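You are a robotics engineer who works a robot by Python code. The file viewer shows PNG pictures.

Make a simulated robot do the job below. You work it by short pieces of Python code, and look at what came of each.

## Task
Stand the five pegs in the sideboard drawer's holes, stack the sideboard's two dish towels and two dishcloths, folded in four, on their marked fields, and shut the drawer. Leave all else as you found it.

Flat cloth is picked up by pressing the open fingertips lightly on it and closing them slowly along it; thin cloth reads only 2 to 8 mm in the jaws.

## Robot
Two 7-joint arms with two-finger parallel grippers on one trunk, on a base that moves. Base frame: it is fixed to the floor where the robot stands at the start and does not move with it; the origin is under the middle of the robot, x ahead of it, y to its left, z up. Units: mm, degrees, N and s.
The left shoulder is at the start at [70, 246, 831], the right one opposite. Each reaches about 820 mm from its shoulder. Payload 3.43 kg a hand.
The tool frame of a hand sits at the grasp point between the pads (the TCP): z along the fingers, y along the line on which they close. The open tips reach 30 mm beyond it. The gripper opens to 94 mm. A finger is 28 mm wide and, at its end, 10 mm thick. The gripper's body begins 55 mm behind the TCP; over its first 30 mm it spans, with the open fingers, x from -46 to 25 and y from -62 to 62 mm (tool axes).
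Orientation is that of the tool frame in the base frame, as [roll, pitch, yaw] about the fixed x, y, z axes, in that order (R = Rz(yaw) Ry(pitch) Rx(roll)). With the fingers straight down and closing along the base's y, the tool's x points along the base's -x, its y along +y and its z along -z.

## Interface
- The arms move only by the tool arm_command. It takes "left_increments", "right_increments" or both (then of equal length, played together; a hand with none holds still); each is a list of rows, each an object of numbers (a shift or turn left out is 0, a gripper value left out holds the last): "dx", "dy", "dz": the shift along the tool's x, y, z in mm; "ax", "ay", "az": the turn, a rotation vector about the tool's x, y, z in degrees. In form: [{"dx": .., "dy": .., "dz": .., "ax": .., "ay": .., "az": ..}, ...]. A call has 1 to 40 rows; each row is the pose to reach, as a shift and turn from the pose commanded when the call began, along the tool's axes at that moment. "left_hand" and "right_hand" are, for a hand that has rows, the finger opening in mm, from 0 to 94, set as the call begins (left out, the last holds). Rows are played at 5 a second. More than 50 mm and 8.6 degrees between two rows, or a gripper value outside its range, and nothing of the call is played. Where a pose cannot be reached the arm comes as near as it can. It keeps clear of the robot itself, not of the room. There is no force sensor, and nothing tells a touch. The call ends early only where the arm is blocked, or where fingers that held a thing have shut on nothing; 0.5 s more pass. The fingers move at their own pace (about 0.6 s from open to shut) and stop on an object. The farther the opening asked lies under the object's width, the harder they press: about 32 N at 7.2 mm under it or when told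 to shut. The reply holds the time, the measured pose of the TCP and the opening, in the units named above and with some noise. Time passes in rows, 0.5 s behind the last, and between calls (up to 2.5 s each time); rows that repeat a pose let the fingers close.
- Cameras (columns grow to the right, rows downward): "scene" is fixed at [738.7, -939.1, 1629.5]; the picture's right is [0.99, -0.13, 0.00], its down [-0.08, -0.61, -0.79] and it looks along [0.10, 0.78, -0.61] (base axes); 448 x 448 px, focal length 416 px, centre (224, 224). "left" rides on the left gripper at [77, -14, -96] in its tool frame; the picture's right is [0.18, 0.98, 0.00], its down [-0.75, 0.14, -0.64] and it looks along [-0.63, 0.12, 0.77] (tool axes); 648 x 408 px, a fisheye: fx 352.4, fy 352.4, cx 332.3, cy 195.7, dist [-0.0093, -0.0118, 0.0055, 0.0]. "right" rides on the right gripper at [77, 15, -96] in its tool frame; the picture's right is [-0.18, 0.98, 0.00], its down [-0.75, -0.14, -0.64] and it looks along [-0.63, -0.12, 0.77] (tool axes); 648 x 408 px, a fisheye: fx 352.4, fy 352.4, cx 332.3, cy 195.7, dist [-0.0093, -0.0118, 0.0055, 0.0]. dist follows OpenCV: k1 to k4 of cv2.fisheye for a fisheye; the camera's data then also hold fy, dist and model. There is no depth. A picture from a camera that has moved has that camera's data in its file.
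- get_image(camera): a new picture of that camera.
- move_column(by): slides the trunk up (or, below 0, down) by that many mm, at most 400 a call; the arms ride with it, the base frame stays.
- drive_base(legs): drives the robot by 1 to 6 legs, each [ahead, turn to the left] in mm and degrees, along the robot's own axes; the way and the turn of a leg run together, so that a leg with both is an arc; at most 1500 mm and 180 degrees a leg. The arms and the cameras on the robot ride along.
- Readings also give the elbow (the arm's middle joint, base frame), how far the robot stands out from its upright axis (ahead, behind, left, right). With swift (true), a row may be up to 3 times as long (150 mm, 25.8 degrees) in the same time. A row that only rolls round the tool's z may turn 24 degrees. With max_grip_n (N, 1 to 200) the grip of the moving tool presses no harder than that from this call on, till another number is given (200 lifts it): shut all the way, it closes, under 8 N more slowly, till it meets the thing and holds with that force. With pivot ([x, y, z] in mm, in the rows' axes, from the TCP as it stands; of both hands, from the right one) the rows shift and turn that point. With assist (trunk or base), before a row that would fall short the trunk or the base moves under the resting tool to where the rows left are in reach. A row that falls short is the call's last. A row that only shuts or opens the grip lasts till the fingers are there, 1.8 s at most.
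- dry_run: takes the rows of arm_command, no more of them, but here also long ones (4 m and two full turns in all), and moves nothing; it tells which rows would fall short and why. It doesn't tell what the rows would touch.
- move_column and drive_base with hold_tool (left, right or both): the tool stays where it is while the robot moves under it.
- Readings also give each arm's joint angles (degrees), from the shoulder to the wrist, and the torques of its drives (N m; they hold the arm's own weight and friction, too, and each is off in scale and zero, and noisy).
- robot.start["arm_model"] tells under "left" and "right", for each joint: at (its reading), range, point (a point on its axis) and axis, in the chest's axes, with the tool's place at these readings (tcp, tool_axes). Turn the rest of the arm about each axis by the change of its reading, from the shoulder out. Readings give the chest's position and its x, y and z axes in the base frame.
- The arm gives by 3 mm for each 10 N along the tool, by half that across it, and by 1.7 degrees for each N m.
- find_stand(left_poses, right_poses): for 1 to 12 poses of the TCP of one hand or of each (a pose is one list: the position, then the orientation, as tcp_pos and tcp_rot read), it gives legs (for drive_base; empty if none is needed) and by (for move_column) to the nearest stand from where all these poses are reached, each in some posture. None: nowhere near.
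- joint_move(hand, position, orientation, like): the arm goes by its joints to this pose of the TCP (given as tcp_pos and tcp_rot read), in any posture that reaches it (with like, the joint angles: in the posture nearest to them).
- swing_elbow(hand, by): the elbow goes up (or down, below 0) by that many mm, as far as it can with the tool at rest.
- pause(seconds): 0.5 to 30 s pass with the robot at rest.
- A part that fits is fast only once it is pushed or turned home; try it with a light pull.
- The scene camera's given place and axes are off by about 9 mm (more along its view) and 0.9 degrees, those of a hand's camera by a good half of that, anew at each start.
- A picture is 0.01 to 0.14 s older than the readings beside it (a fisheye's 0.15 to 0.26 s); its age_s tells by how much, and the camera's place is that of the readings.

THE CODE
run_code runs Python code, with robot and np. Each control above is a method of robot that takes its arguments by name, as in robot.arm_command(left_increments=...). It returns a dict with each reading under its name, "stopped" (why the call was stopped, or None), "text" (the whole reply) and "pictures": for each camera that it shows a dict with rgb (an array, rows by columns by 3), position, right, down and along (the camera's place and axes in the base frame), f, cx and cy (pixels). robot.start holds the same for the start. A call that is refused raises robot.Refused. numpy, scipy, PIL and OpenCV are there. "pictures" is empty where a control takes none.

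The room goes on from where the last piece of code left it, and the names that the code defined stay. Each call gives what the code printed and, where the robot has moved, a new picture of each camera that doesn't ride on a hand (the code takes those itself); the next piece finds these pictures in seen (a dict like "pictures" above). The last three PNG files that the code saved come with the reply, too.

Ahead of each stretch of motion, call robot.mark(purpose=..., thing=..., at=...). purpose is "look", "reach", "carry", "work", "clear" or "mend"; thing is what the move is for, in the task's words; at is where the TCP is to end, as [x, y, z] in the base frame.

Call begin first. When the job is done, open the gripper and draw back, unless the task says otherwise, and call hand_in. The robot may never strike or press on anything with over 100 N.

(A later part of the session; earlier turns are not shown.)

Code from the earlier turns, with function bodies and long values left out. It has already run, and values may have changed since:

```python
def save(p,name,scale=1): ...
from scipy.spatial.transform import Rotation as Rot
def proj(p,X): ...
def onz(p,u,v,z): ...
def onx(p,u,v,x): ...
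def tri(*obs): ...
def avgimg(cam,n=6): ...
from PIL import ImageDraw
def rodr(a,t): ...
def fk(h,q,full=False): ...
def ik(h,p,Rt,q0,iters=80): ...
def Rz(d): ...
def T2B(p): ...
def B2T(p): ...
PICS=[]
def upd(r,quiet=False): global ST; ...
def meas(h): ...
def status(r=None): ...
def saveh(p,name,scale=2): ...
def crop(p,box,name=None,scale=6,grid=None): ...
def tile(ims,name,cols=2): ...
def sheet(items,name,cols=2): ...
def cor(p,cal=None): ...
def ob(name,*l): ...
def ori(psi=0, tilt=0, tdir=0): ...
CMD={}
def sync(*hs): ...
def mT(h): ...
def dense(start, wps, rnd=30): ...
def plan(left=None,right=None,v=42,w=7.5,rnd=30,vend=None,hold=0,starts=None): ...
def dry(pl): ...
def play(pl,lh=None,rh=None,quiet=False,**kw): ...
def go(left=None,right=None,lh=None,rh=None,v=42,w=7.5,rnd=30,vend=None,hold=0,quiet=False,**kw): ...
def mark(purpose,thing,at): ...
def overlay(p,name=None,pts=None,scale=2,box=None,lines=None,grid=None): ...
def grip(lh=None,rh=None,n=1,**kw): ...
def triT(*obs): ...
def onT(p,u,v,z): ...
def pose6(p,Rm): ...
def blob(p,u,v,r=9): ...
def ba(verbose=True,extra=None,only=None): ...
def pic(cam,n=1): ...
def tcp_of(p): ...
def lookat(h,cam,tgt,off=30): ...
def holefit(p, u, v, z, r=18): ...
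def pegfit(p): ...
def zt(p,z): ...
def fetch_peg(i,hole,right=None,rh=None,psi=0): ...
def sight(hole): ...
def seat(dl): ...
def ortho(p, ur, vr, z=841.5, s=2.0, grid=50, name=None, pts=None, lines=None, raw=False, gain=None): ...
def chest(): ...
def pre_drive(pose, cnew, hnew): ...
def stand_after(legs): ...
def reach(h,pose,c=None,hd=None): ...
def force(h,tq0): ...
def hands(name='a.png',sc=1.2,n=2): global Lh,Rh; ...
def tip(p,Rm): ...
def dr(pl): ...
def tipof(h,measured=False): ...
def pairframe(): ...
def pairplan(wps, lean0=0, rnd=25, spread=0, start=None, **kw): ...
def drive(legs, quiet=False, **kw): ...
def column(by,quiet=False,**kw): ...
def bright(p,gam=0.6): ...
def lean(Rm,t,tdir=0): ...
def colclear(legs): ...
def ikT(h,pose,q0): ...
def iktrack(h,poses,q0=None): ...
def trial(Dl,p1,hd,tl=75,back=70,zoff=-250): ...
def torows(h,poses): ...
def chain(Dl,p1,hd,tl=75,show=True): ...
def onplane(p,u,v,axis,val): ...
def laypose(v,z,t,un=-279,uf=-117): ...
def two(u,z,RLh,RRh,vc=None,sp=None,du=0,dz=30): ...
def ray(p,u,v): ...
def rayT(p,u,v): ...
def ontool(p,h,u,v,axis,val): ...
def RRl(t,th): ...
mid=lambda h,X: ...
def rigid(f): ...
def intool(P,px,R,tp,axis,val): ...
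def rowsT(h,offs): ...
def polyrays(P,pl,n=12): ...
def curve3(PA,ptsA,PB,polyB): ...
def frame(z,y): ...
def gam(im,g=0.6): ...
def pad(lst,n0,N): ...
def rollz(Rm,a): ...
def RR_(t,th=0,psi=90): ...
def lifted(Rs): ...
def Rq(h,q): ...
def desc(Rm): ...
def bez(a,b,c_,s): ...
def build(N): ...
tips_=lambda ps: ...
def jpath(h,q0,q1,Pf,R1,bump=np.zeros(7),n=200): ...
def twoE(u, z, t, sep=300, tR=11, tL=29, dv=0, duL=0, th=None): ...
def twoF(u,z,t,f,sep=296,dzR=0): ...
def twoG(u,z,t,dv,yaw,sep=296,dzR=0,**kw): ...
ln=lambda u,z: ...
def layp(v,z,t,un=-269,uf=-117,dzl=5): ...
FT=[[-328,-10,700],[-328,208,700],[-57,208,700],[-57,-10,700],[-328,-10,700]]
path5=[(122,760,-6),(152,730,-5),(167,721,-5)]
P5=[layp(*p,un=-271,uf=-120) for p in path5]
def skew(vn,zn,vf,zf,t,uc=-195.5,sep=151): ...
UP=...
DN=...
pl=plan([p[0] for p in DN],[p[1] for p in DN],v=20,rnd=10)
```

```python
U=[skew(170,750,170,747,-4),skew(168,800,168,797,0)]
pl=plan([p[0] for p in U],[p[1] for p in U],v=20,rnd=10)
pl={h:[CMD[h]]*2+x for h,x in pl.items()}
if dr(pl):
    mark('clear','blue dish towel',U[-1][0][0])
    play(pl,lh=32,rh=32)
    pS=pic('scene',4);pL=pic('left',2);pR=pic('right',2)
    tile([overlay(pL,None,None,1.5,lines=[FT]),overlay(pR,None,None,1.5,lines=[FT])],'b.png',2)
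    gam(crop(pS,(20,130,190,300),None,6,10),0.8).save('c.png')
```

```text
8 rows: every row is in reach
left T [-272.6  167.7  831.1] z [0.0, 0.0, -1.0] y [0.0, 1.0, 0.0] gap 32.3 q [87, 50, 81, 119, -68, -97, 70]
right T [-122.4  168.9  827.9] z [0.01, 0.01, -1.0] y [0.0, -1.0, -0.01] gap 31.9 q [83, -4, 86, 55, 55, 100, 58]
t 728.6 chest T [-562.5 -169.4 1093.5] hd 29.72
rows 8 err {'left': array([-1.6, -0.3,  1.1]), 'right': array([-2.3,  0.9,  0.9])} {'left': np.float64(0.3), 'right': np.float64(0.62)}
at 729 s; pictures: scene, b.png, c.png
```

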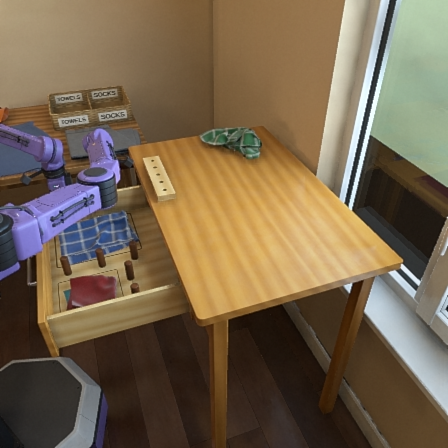

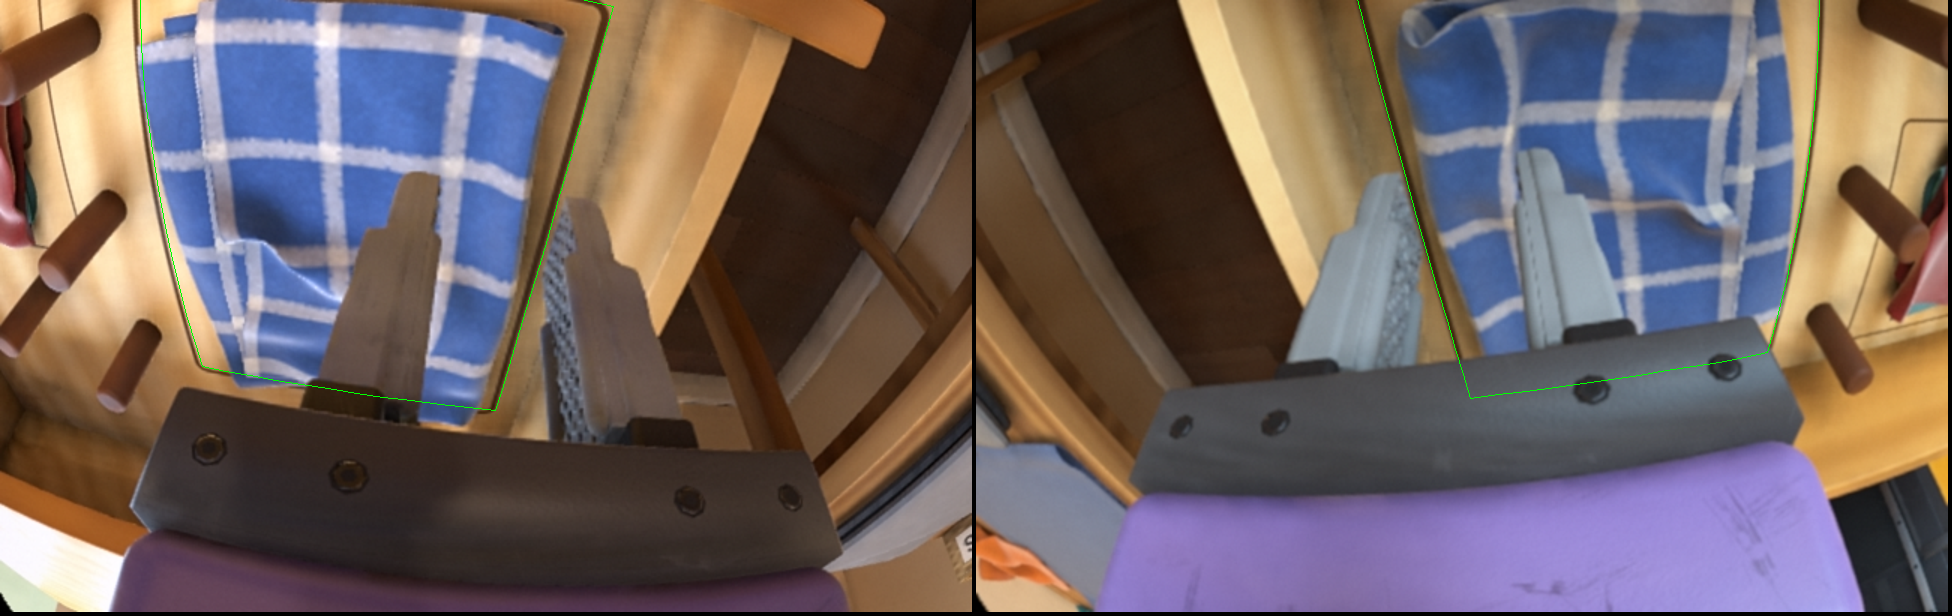

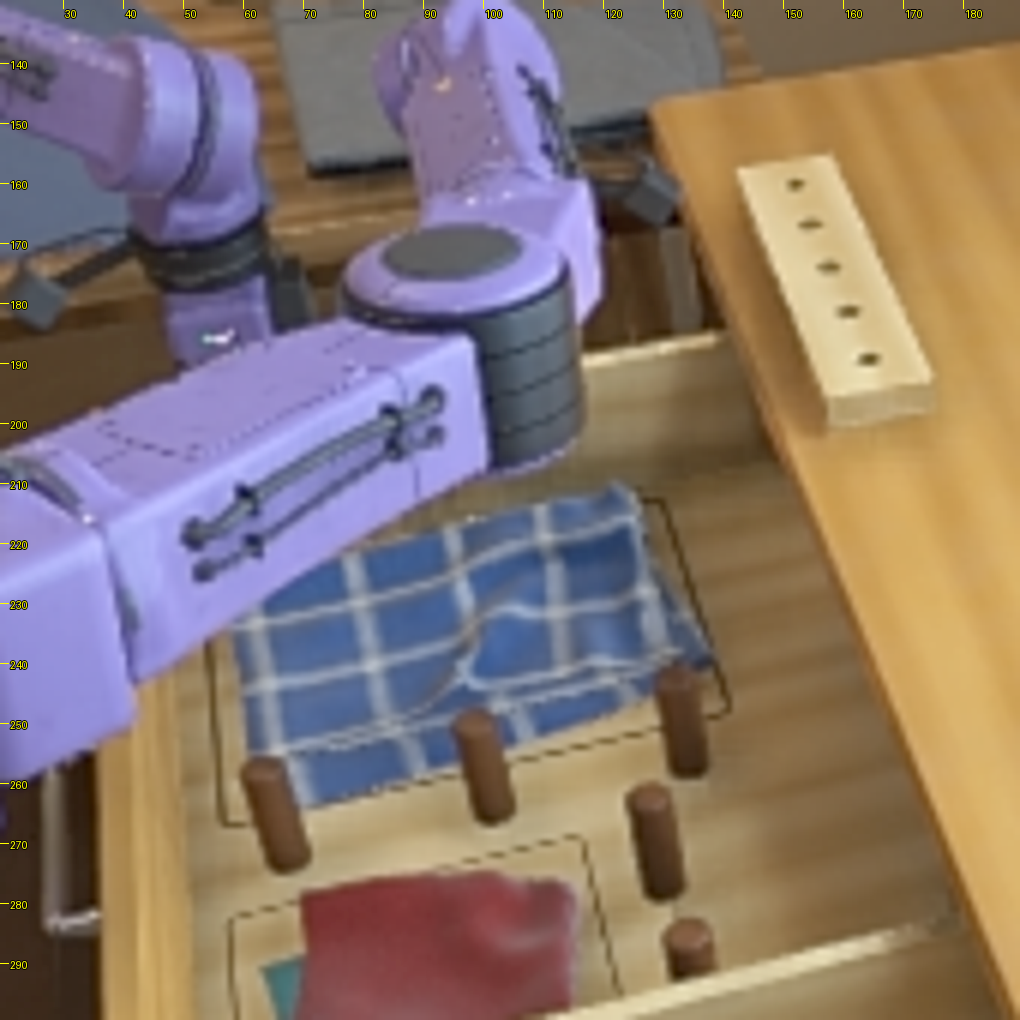

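```python
for a in (190,195,200):
    print(a,colclear([[a,-29]]))
ims=[]
for p in PICS:
    if p['cam']=='scene': continue
    q=proj(cor(p),T2B([420,330,860]))
    d=np.linalg.norm(B2T(p['position'])-[420,330,860]);al=np.dot(p['along'],T2B([420,330,860])-p['position'])
    if al>0 and 60<q[0]<590 and 30<q[1]<230: ims.append((round(d),p['id'],p['cam'],np.round(q)))
ims.sort();print(ims[:14])
tl=[]
for d,i,c_,q in ims[:9]:
    x,y=int(q[0]),int(q[1]);r=int(352*190/d)
    im=crop(PICS[i],(x-r,y-r,x+r,y+r),None,300/r);ImageDraw.Draw(im).text((4,4),str(i),fill=(255,255,0));tl.append(im)
tile(tl,'a.png',3)
gam(crop(pic('scene',8),(190,115,275,170),None,16,10),0.8).save('b.png')
```

```text
190 (36, array([-381.1, -120.1, 1093.5]), np.float64(0.7184578461295971))
195 (32, array([-376.4, -118.8, 1093.5]), np.float64(0.7184578461295971))
200 (27, array([-371.6, -117.5, 1093.5]), np.float64(0.7184578461295971))
[(598, 258, 'left', array([548., 211.])), (725, 206, 'right', array([150.,  49.])), (725, 208, 'right', array([150.,  49.])), (765, 397, 'left', array([ 61., 132.])), (774, 294, 'right', array([398.,  32.])), (775, 296, 'right', array([398.,  32.])), (806, 342, 'left', array([396., 171.])), (806, 345, 'left', array([396., 171.])), (806, 349, 'left', array([396., 171.])), (806, 352, 'left', array([396., 171.])), (806, 357, 'left', array([396., 171.])), (806, 360, 'left', array([396., 171.])), (807, 212, 'left', array([441.,  58.])), (807, 215, 'left', array([441.,  58.]))]
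at 729 s; pictures: a.png, b.png
```

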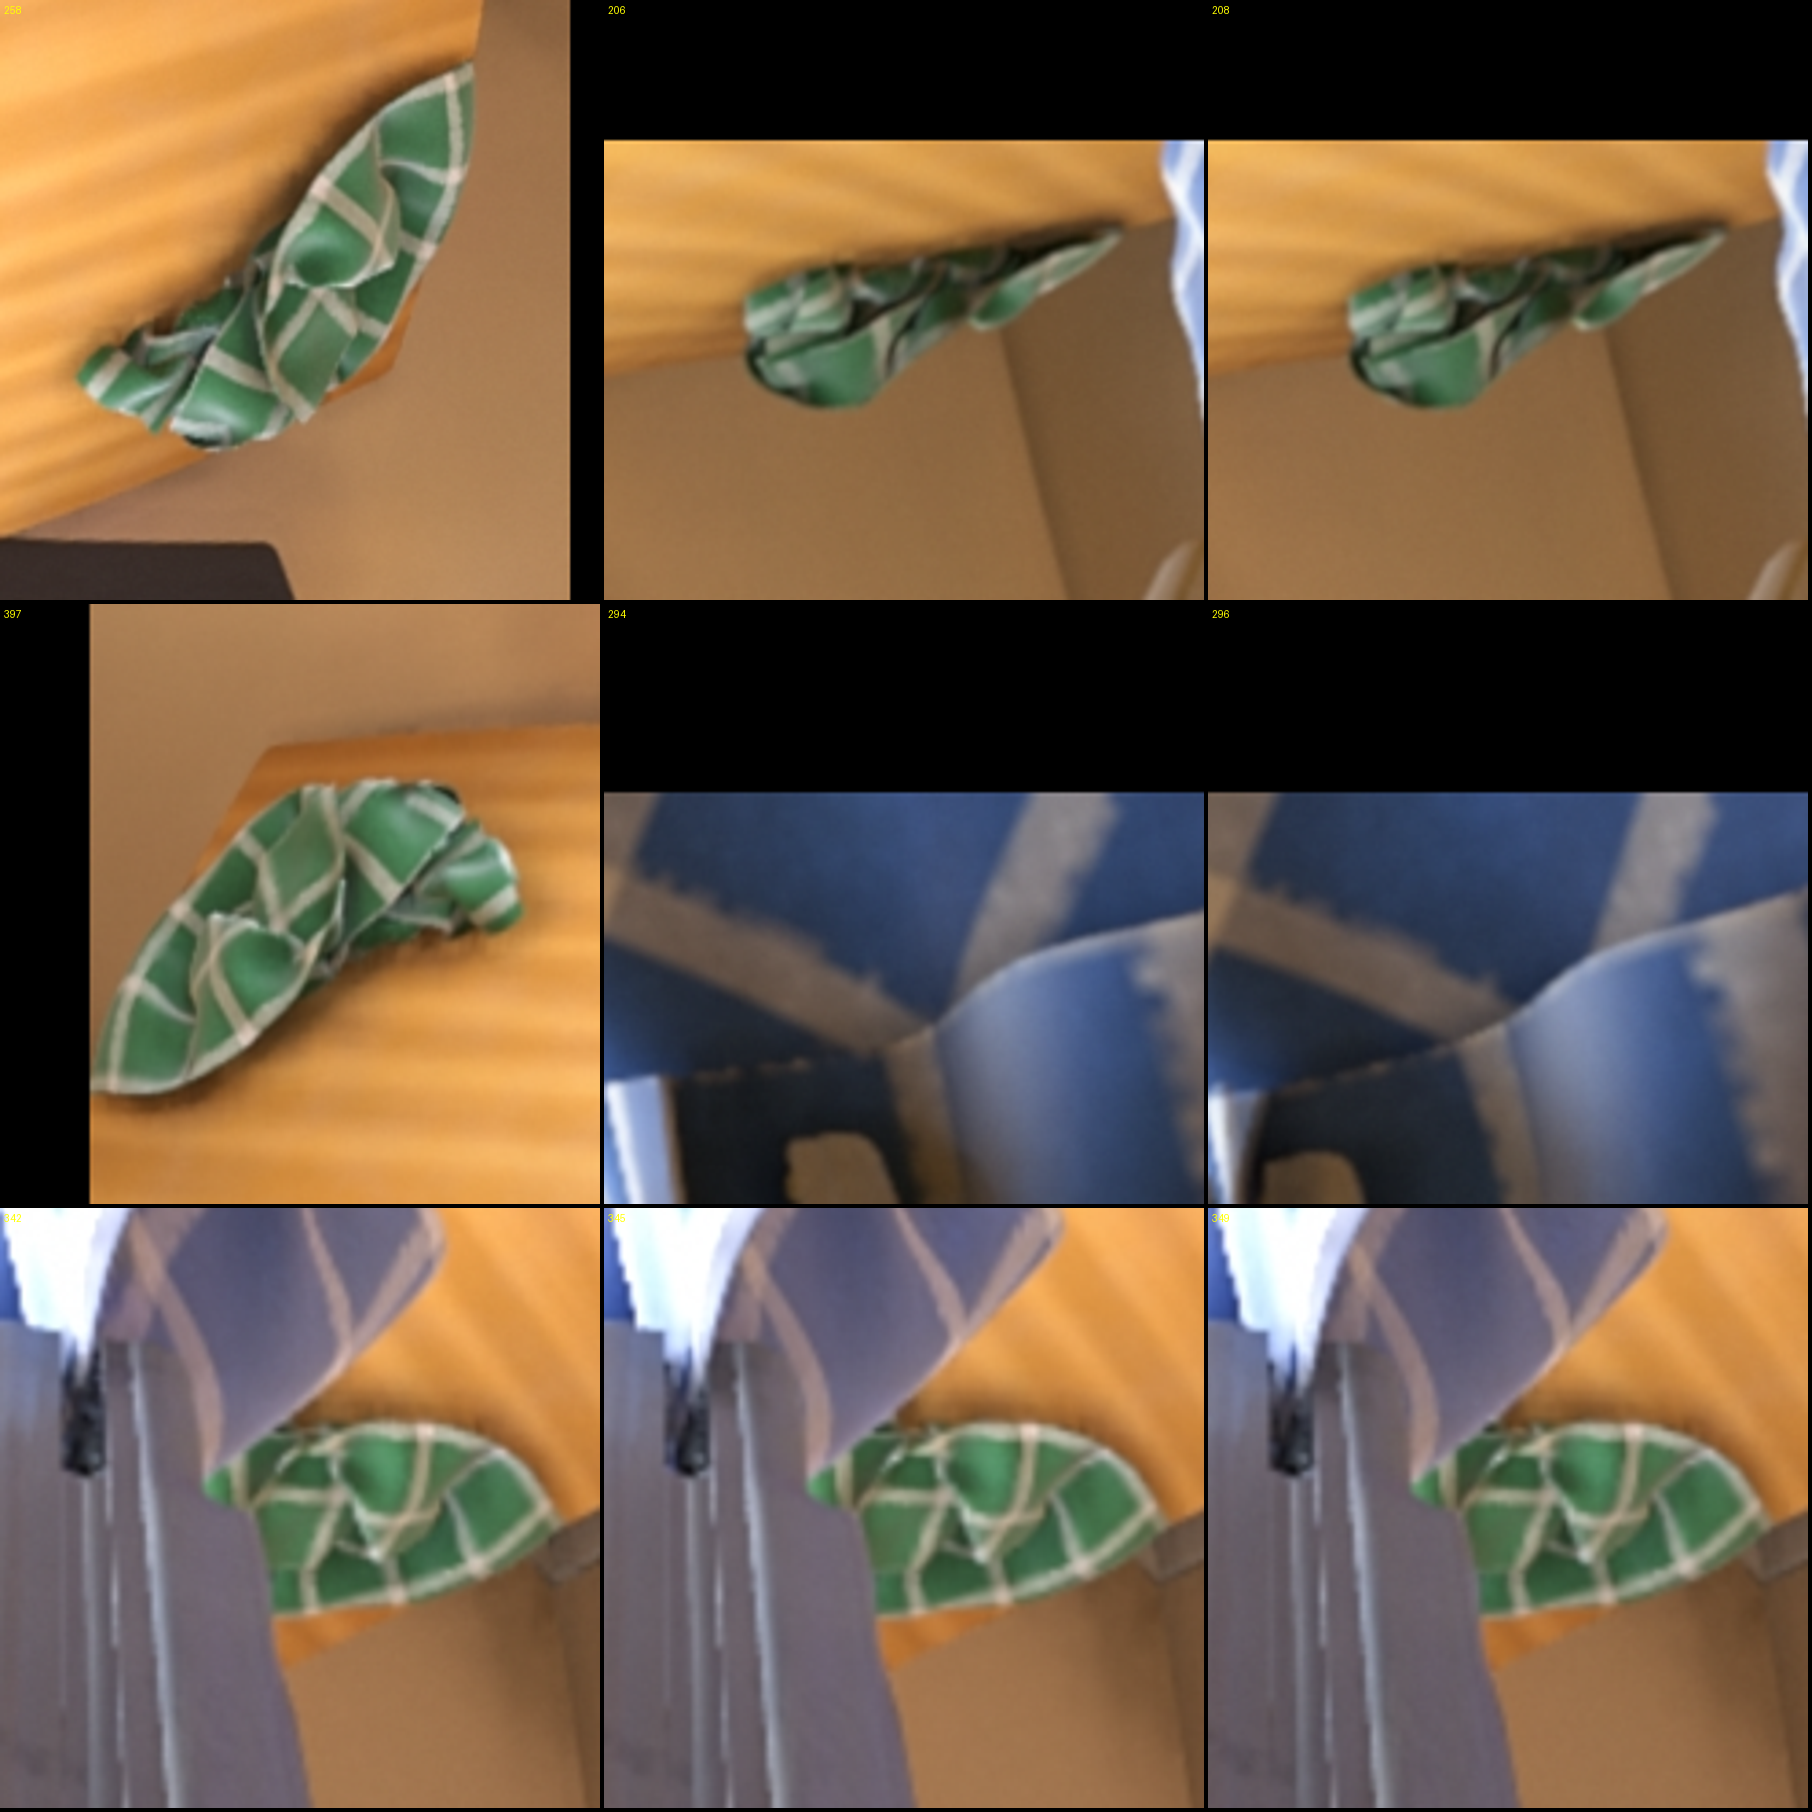

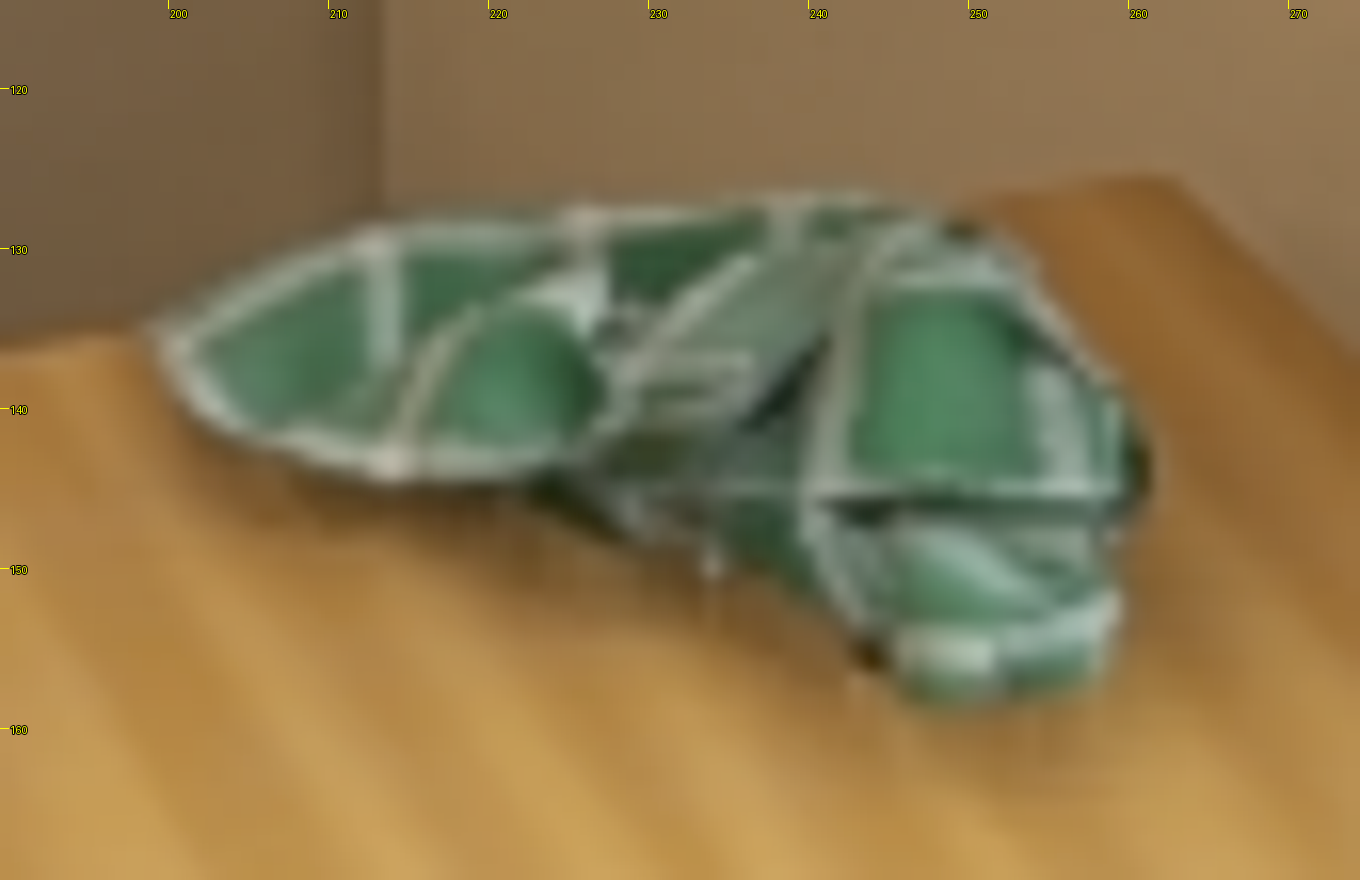

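```python
pG=PICS[-1]
tile([crop(PICS[258],(520,100,630,230),None,7,10),crop(PICS[342],(380,130,480,215),None,9,10)],'a.png',2)
tile([crop(PICS[397],(0,100,110,200),None,8,10),crop(PICS[206],(130,0,225,70),None,9,10)],'b.png',2)
print(triT((PICS[258],611.8,123),(pG,198.5,135),(PICS[342],467,174.8)))
print([ (i,np.round(B2T(PICS[i]['position']))) for i in (258,342,397,206)])
```

```text
(array([298.3, 456.9, 844.1]), [2.9, 1.9, 3.5])
[(258, array([ -29.,   71., 1159.])), (342, array([  92.,  -87., 1466.])), (397, array([ -28.,  -85., 1321.])), (206, array([ 160., -342.,  944.]))]
at 729 s; pictures: a.png, b.png
```

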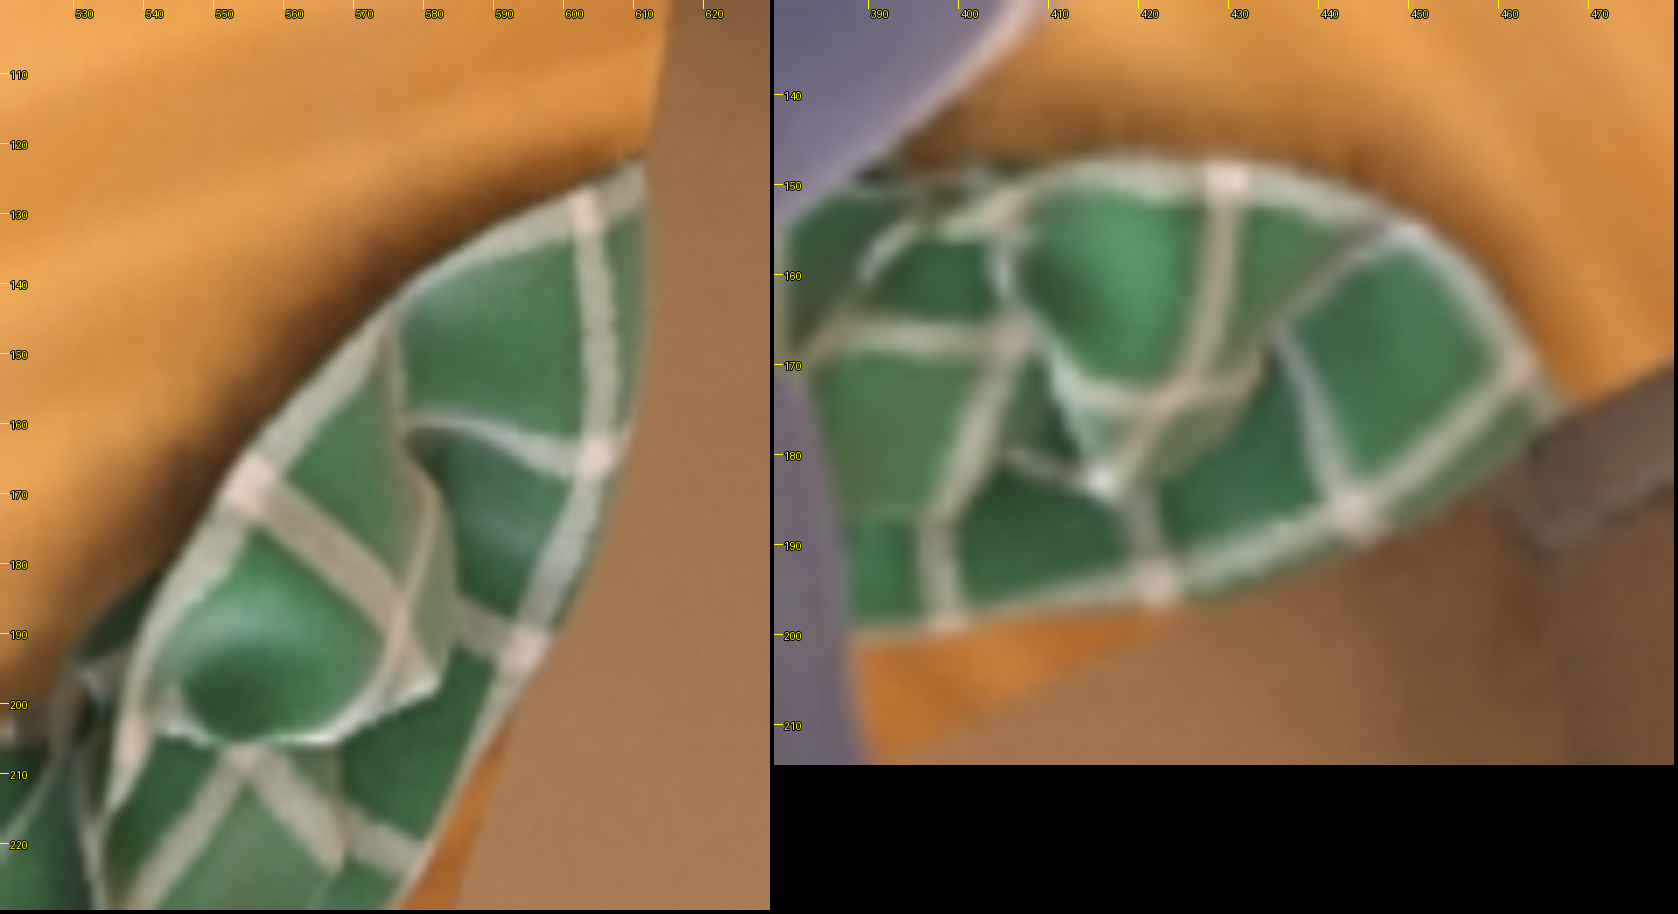

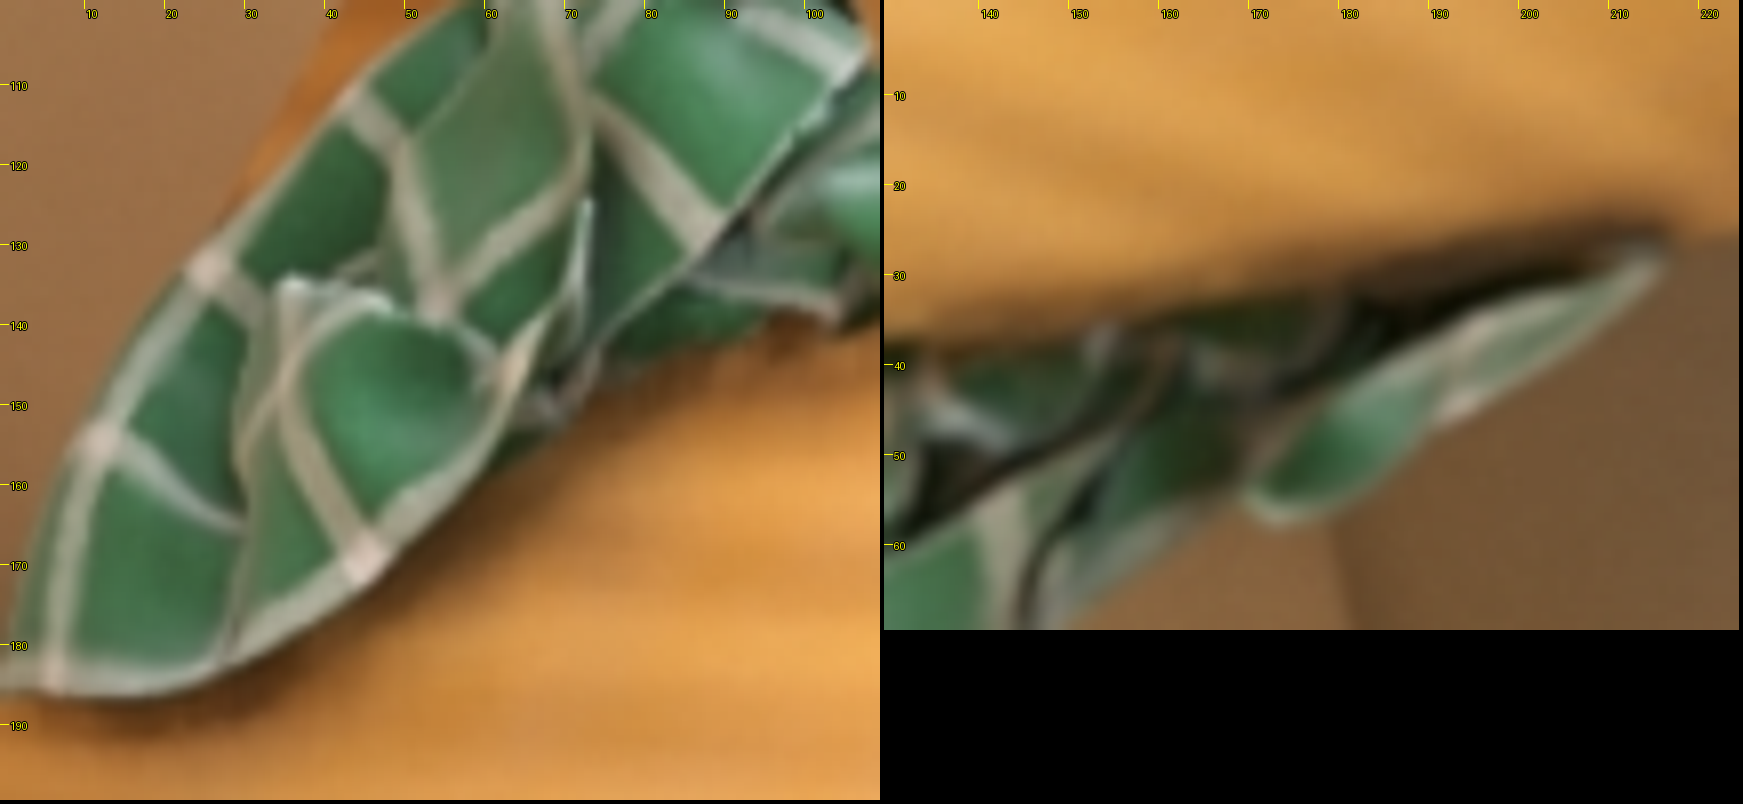

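```python
A,B_,C_=PICS[258],PICS[342],PICS[397]
obs={'P1':[(A,602.5,129.5),(B_,462,170),(C_,6,184),(pG,200.5,136.5)],
'P2':[(A,576,144),(B_,449.5,155),(C_,27,182.5)],
'P3':[(A,555,169),(B_,429.5,149),(C_,44.5,170),(pG,214,143.5)],
'Q1':[(A,604,164.5),(B_,444,186),(C_,12,154.5),(pG,213,130)],
'Q2':[(A,594,193),(B_,421.5,194),(C_,25,133),(pG,226,128.5)],
'Q3':[(B_,398,198),(C_,44,111),(pG,238.5,128)],
'X':[(A,577,160),(B_,436,166),(C_,29,165)]}
G={}
for k,o in obs.items():
    G[k],e=triT(*o);print(k,np.round(G[k]),e)
print(triT((PICS[206],216,28),(pG,198.5,135),(A,611.8,123)))
```

```text
P1 [299. 432. 849.] [1.8, 2.7, 1.0, 2.2]
P2 [299. 368. 857.] [1.6, 0.5, 1.7]
P3 [321. 324. 865.] [1.9, 2.4, 1.4, 2.1]
Q1 [353. 430. 870.] [1.5, 1.4, 2.2, 1.5]
Q2 [407. 418. 874.] [1.5, 3.2, 1.7, 2.2]
Q3 [449. 379. 889.] [2.4, 3.0, 5.2]
X [344. 386. 849.] [1.4, 2.7, 2.6]
(array([300.8, 463.3, 841.5]), [1.9, 2.7, 1.0])
at 729 s; pictures: none, as the robot has not moved
```

```python
m,cn,hn=colclear([[196,-29.5]]);print(m,cn,hn)
LA=tip([75,130,985],ori(-45,22,0));RA=tip([170,-130,985],ori(205,12,20))
preL,preR=pre_drive(LA,cn,hn),pre_drive(RA,cn,hn)
print(np.round(tips_(preL)),np.round(tips_(preR)))
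pl=plan([tip([-268,180,880],ori(-2,3,30)),preL],[tip([-124,160,885],ori(190,2,50)),preR],v=40,rnd=40)
ok=dr(pl)
ql=iktrack('left',pl['left'])[-1];qr=iktrack('right',pl['right'])[-1];print(ql,qr)
# later poses, seen from the new stand
HV=tip([255,445,905],ori(-110,50,-20));CL=tip([312,428,851],ori(-110,50,-20))
HG=tip([170,-40,1130],ori(90,65,-90))
seq=plan([HV,CL,tip([290,380,960],ori(-130,50,-30)),HG],None,starts={'left':LA})['left']
print(iktrack('left',[pre_drive(p,cn,hn) for p in seq],np.array(ql[0],float)))
```

```text
30 [-375.3 -119.3 1093.5] 0.21845784612959762
[-293.  269.  985.] [-83.  90. 985.]
11 rows: every row is in reach
([103, 73, 94, 131, -60, -108, 47], 0) ([105, 21, 89, 87, 62, 104, 9], 0)
[([102, 76, 95, 131, -63, -105, 40], 0), ([99, 80, 95, 130, -69, -99, 27], 0), ([96, 85, 95, 127, -75, -91, 10], 0), ([94, 88, 94, 123, -79, -81, -7], 0), ([93, 90, 93, 118, -81, -72, -23], 0), ([91, 91, 91, 111, -81, -63, -41], 0), ([90, 90, 90, 103, -76, -56, -60], 0), ([89, 88, 89, 93, -68, -50, -81], 0), ([87, 84, 88, 81, -54, -48, -104], 0), ([84, 78, 89, 68, -40, -50, -125], 0), ([80, 71, 89, 58, -36, -48, -131], 0), ([80, 66, 90, 54, -35, -50, -134], 0), ([85, 69, 90, 59, -37, -55, -133], 0), ([89, 71, 91, 63, -38, -60, -132], 0), ([89, 73, 92, 68, -38, -61, -136], 0), ([88, 74, 94, 73, -36, -59, -143], 0), ([88, 76, 95, 77, -34, -58, -149], 0), ([87, 76, 97, 81, -32, -57, -155], 0), ([86, 77, 98, 84, -30, -57, -162], 0), ([85, 77, 99, 86, -27, -58, -168], 0), ([72, 75, 117, 88, -30, -61, -170], 0), ([58, 70, 136, 90, -35, -66, -170], 0), ([53, 65, 145, 91, -38, -72, -170], 2), ([56, 62, 145, 91, -38, -76, -170], 10), ([58, 59, 145, 92, -39, -80, -170], 17), ([61, 55, 145, 92, -39, -85, -170], 24), ([63, 51, 145, 91, -39, -90, -170], 30), ([66, 46, 145, 90, -38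, -95, -170], 36), ([69, 41, 145, 89, -37, -101, -170], 41), ([71, 37, 145, 87, -36, -106, -170], 46), ([73, 34, 145, 86, -35, -110, -170], 48), ([74, 32, 145, 85, -34, -113, -170], 50)]
at 729 s; pictures: scene
```

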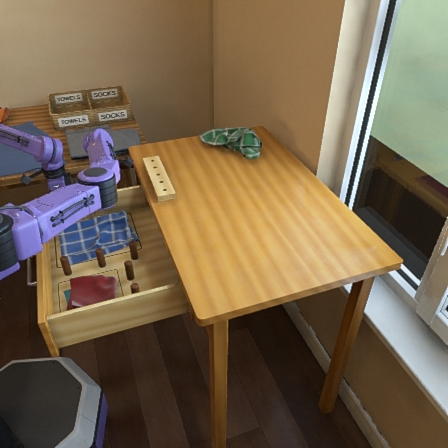

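```python
LA=tip([90,170,975],ori(35,28,-5));RA=tip([170,-130,985],ori(205,12,20))
preL,preR=pre_drive(LA,cn,hn),pre_drive(RA,cn,hn)
print(np.round(tips_(preL)),np.round(tips_(preR)))
pl=plan([tip([-272,185,880],ori(15,5,30)),preL],[tip([-124,160,885],ori(190,2,50)),preR],v=40,rnd=40)
ok=dr(pl)
ql=iktrack('left',pl['left'])[-1];qr=iktrack('right',pl['right'])[-1];print(ql,qr)
HV=tip([255,445,905],ori(70,50,-20));CL=tip([312,428,851],ori(70,50,-20))
HG=tip([170,-40,1130],ori(-90,60,-90))
seq=plan([HV,CL,tip([290,380,960],ori(50,50,-30)),HG],None,starts={'left':LA})['left']
t_=iktrack('left',[pre_drive(p,cn,hn) for p in seq],np.array(ql[0],float));print(t_[::2],t_[-1])
def LH(u,v,z,th,t):
    # left hand holding the corner from the side: fingers th from the vertical toward -v, cloth top turned forward by t
    return tip([u,v,z],Rot.from_rotvec(np.radians(t)*-ori(-90,th,-90)[:,2]*1.0).as_matrix()@ori(-90,th,-90))
for t in (0,45,-45): print(t,np.round(LH(0,0,0,55,t)[1].T,2))
```

```text
[-300.  312.  975.] [-83.  90. 985.]
12 rows: every row is in reach
([106, 84, 89, 133, -70, -95, 114], 0) ([105, 21, 89, 87, 62, 104, 9], 0)
[([105, 86, 88, 131, -72, -91, 110], 0), ([102, 91, 86, 121, -75, -77, 98], 0), ([99, 91, 83, 107, -71, -63, 85], 0), ([97, 87, 81, 89, -58, -53, 70], 0), ([90, 76, 79, 65, -36, -48, 51], 0), ([87, 66, 81, 55, -30, -49, 44], 0), ([96, 71, 81, 64, -35, -59, 46], 0), ([96, 74, 85, 73, -33, -58, 35], 0), ([95, 76, 87, 80, -29, -58, 23], 0), ([94, 76, 90, 85, -26, -59, 11], 0), ([94, 74, 93, 89, -22, -61, 1], 0), ([94, 71, 95, 91, -20, -64, -8], 0), ([95, 66, 97, 91, -18, -69, -15], 0), ([96, 59, 100, 90, -17, -74, -21], 0), ([97, 52, 101, 87, -16, -79, -26], 0), ([98, 48, 102, 86, -16, -82, -29], 0)] ([98, 48, 102, 86, -16, -82, -29], 0)
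0 [[-0.   0.6 -0.8]
 [ 1.   0.  -0. ]
 [ 0.  -0.8 -0.6]]
45 [[-0.7  0.4 -0.6]
 [ 0.7  0.4 -0.6]
 [ 0.  -0.8 -0.6]]
-45 [[ 0.7  0.4 -0.6]
 [ 0.7 -0.4  0.6]
 [-0.  -0.8 -0.6]]
at 729 s; pictures: scene
```

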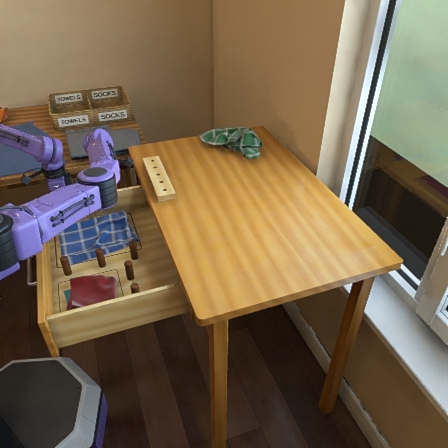

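```python
mark('reach','green dish towel',HV[0])
play(pl,lh=40,rh=28)
drive([[196,-29.5]])
sync()
print(tipof('left',True),tipof('right',True))
pS=pic('scene',4);pL=pic('left',2)
tile([overlay(pL,None,{'C':[299,455,843]},1.5,grid=50)],'b.png',1)
ortho(pS,(-380,0),(-310,260),z=708,s=1.8,name='a.png')
```

```text
left T [-314.7  304.9 1002.4] z [0.43, 0.2, -0.88] y [-0.83, 0.47, -0.31] gap 40.5 q [107, 84, 88, 133, -70, -95, 113]
right T [ -89.6   85.  1014.5] z [0.14, 0.16, -0.98] y [0.81, -0.58, 0.02] gap 27.9 q [105, 21, 89, 87, 61, 105, 9]
t 731.5 chest T [-562.7 -169.4 1093.2] hd 29.71
rows 12 err {'left': array([-1.8, -0.8,  0.9]), 'right': array([-2.8, -0. ,  0.2])} {'left': np.float64(0.47), 'right': np.float64(0.48)}
left T [  70.4  164.2 1002.5] z [0.47, -0.05, -0.88] y [-0.48, 0.82, -0.3] gap 40.5 q [107, 84, 88, 133, -70, -95, 113]
right T [ 155.3 -138.9 1014.8] z [0.2, 0.07, -0.98] y [0.41, -0.91, 0.02] gap 27.9 q [104, 21, 89, 87, 61, 105, 9]
t 734.0 chest T [-381.5 -122.4 1093.2] hd -0.35
[ 84.6 162.7 976.1] [ 161.4 -136.8  985.5]
at 734 s; pictures: scene, b.png, a.png
```

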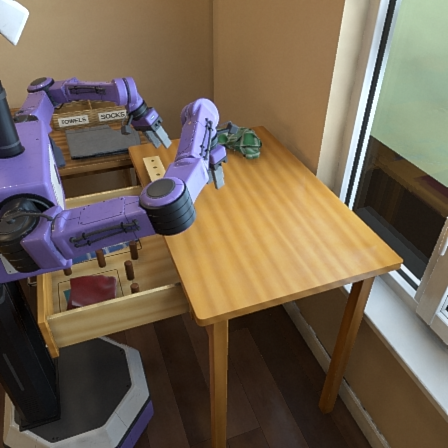

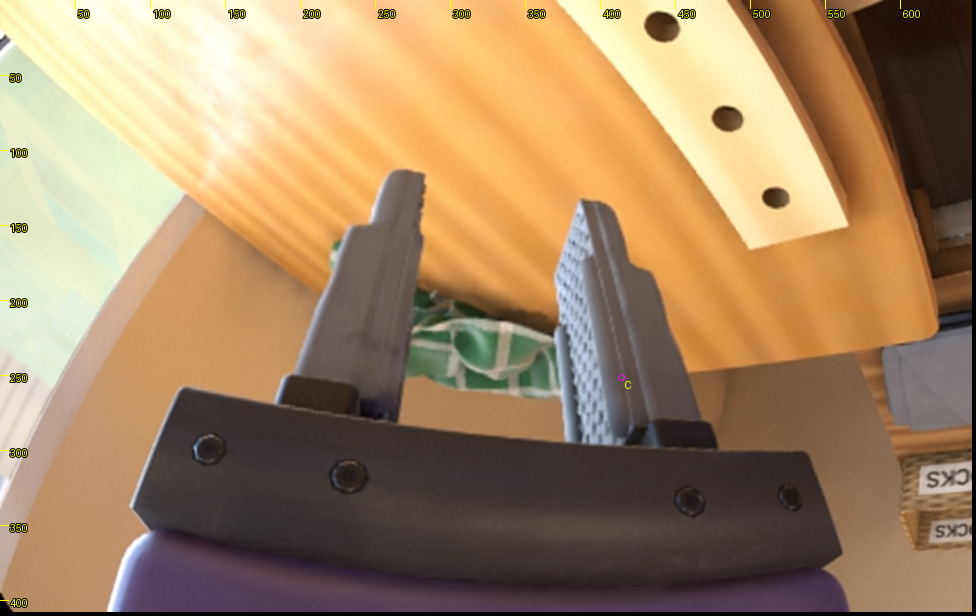

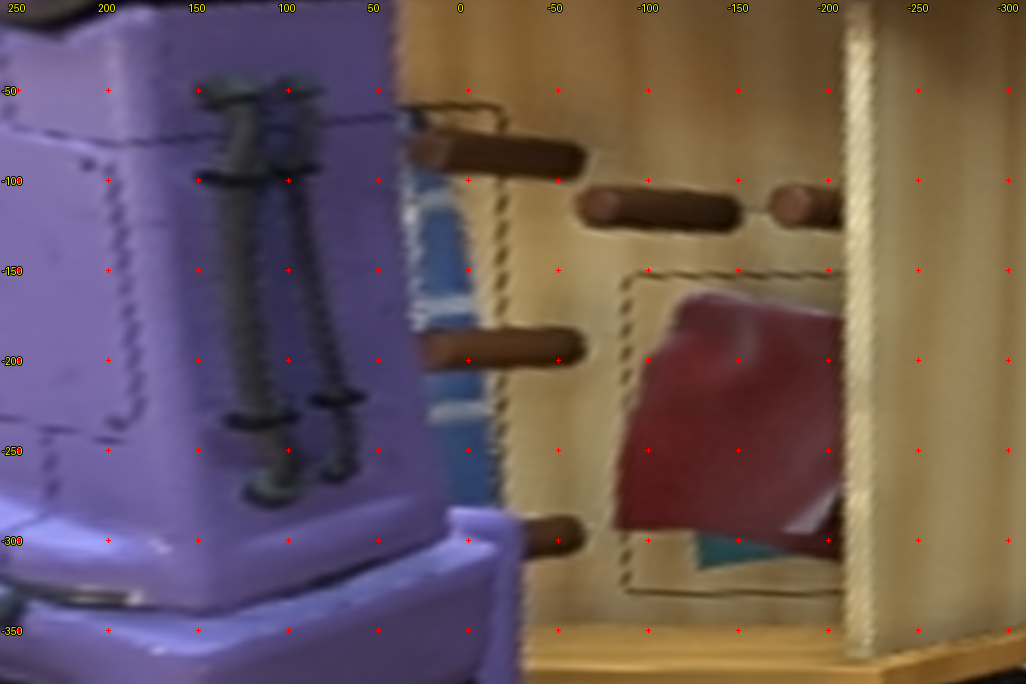

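```python
HV=tip([258,446,893],ori(70,50,-20));RW=tip([110,-350,960],ori(-125,50,55))
pl=plan([tip([180,330,945],ori(55,42,-12)),HV],[RW],v=42,rnd=60)
if dr(pl):
    play(pl)
    pS=pic('scene',6);pL=pic('left',3)
    tile([overlay(pL,None,{'C':[299,455,843],'P1':G['P1'],'P2':G['P2'],'Q1':G['Q1']},2.5,grid=50)],'b.png',1)
    gam(crop(pS,(160,90,275,170),None,12,10),0.8).save('a.png')
```

```text
11 rows: every row is in reach
left T [237.4 453.5 912. ] z [0.72, -0.26, -0.64] y [-0.6, 0.22, -0.76] gap 40.5 q [94, 77, 74, 63, -32, -49, 48]
right T [  97.8 -369.4  978.9] z [0.44, 0.63, -0.64] y [0.82, -0.57, 0.0] gap 27.9 q [83, 88, 99, 124, 98, 52, -42]
t 736.6 chest T [-381.  -122.7 1093.2] hd -0.35
rows 11 err {'left': array([ 1. , -0.3, -0.3]), 'right': array([ 1. , -0.5, -0.4])} {'left': np.float64(0.24), 'right': np.float64(0.1)}
at 737 s; pictures: scene, b.png, a.png
```

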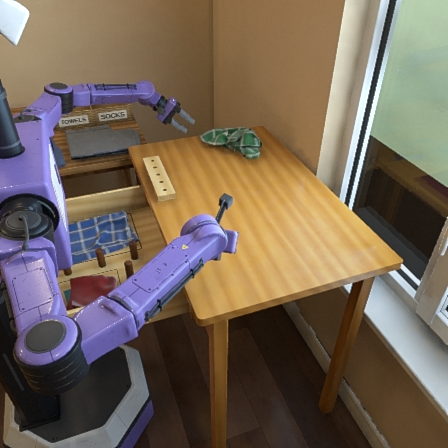

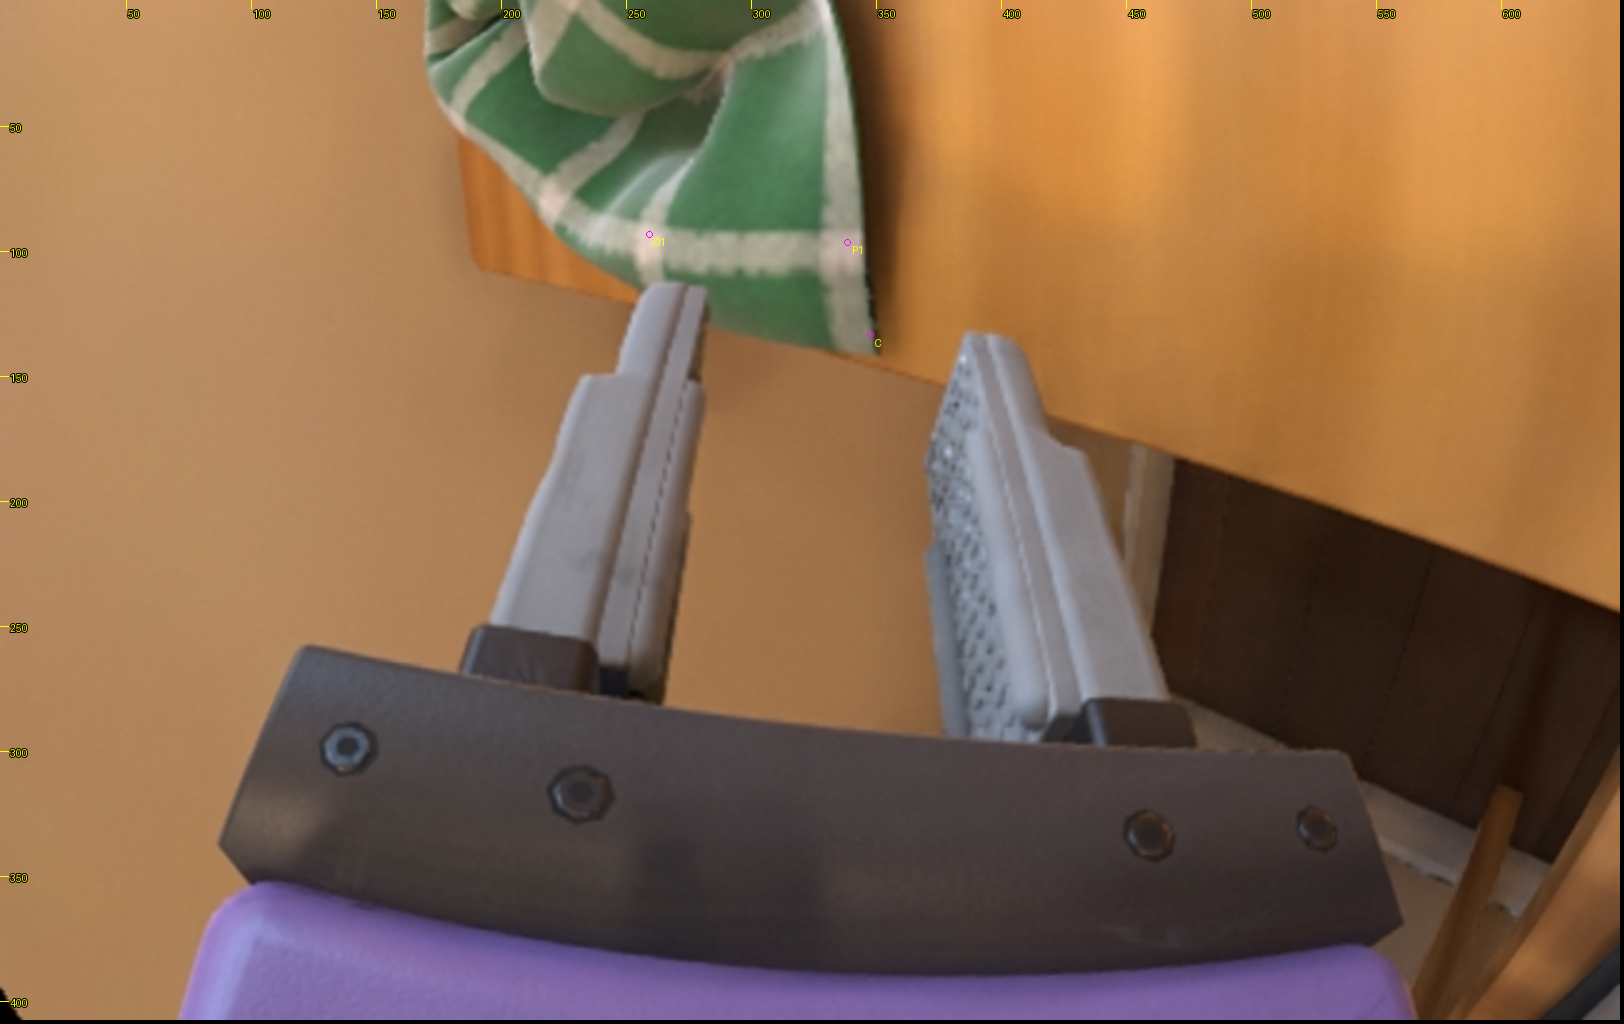

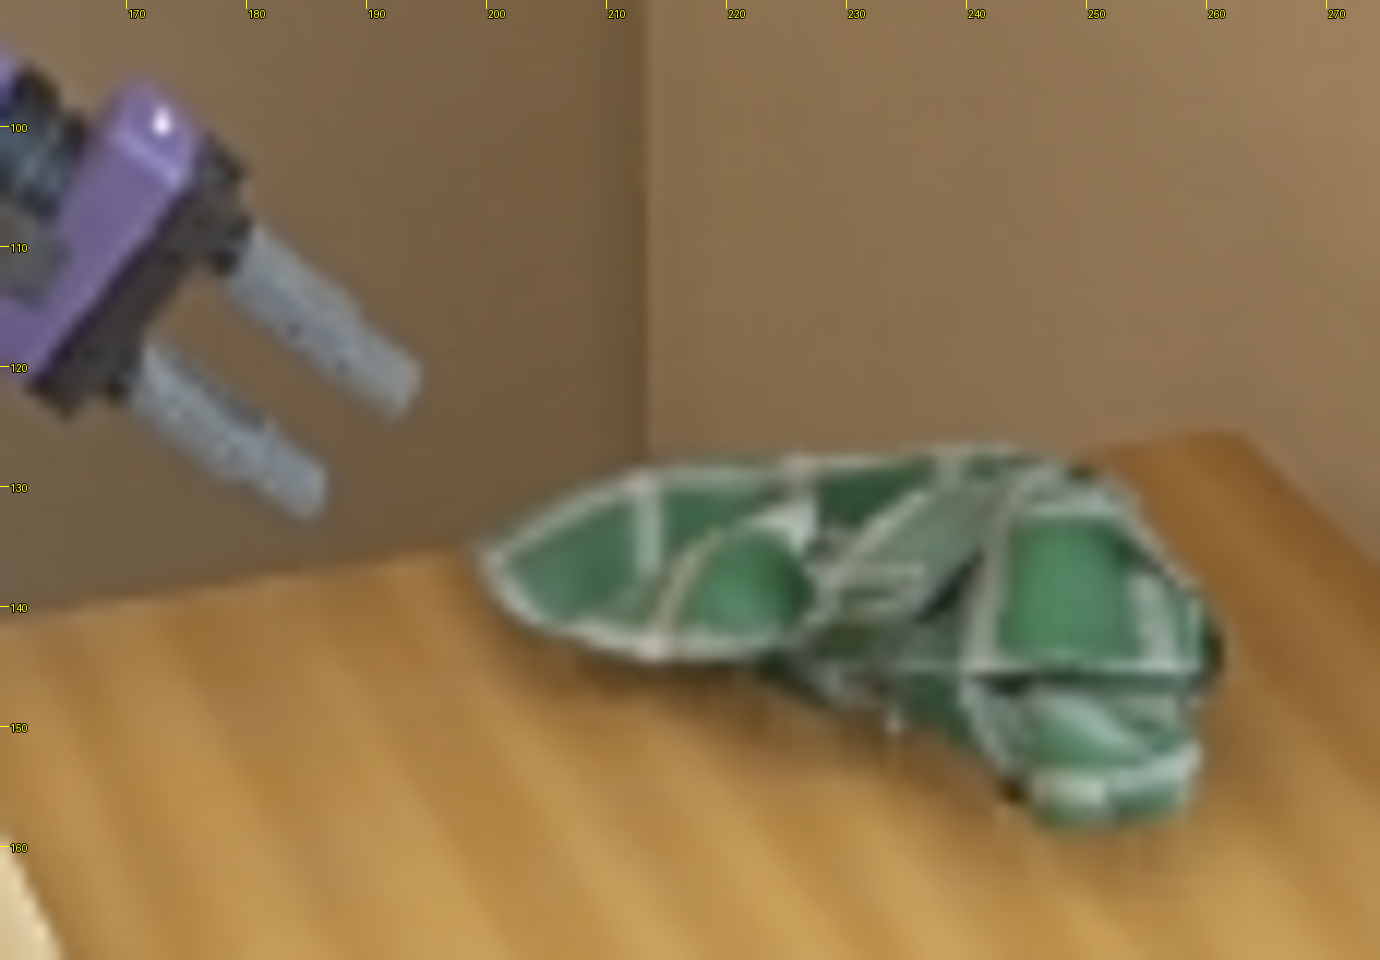

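```python
print('C',triT((pL,350.5,140.5),(A,611.8,122),(B_,467,174.8),(PICS[206],216,28)))
print('P1',triT((pL,336.5,100.5),*obs['P1']))
print('P2',triT((pL,328,7),*obs['P2']))
print('Q1',triT((pL,259.5,99),*obs['Q1']))
for z in (843,847,851): print(z,onT(pL,350.5,140.5,z),onT(pL,344.5,100,z),onT(pL,340,50,z))
print('table edge',onT(pL,375,152,840),onT(pL,500,190,840))
tile([gam(crop(PICS[206],(170,10,230,65),None,14,10),0.5)],'a.png',1)
print(onT(PICS[206],216,28,843),np.round(proj(cor(PICS[206]),T2B([[296,460,840],[296,430,840],[296,430,850],[296,370,840],[296,370,857]])),1))
```

```text
C (array([300.8, 460.3, 841.1]), [1.3, 3.4, 3.2, 1.9])
P1 (array([300.2, 433.3, 848.1]), [1.6, 1.4, 2.9, 0.7, 2.6])
P2 (array([305.4, 376.9, 847.5]), [2.2, 2.7, 3.9, 1.7])
Q1 (array([355.1, 433.1, 868.1]), [1.7, 0.7, 2.3, 2.2, 1.9])
843 [296.8 459.1 843. ] [300.8 434.8 843. ] [302.9 404.9 843. ]
847 [292.7 457.4 847. ] [296.5 433.8 847. ] [298.6 404.8 847. ]
851 [288.5 455.7 851. ] [292.3 432.8 851. ] [294.3 404.7 851. ]
table edge [279.8 463.4 840. ] [201.9 463.5 840. ]
Traceback (most recent call last):
  File "code332", line 8, in <module>
    print(onT(PICS[206],216,28,843),np.round(proj(cor(PICS[206]),T2B([[296,460,840],[296,430,840],[296,430,850],[296,370,840],[296,370,857]])),1))
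                                                                 ~~~^^^^^^^^^^^^^^^^^^^^^^^^^^^^^^^^^^^^^^^^^^^^^^^^^^^^^^^^^^^^^^^^^^^^^^^^^
  File "code5", line 4, in T2B
    def T2B(p): return O+Rz(YAW)@np.asarray(p,float)
                         ~~~~~~~^~~~~~~~~~~~~~~~~~~~
ValueError: matmul: Input operand 1 has a mismatch in its core dimension 0, with gufunc signature (n?,k),(k,m?)->(n?,m?) (size 5 is different from 3)
at 737 s; pictures: a.png
```

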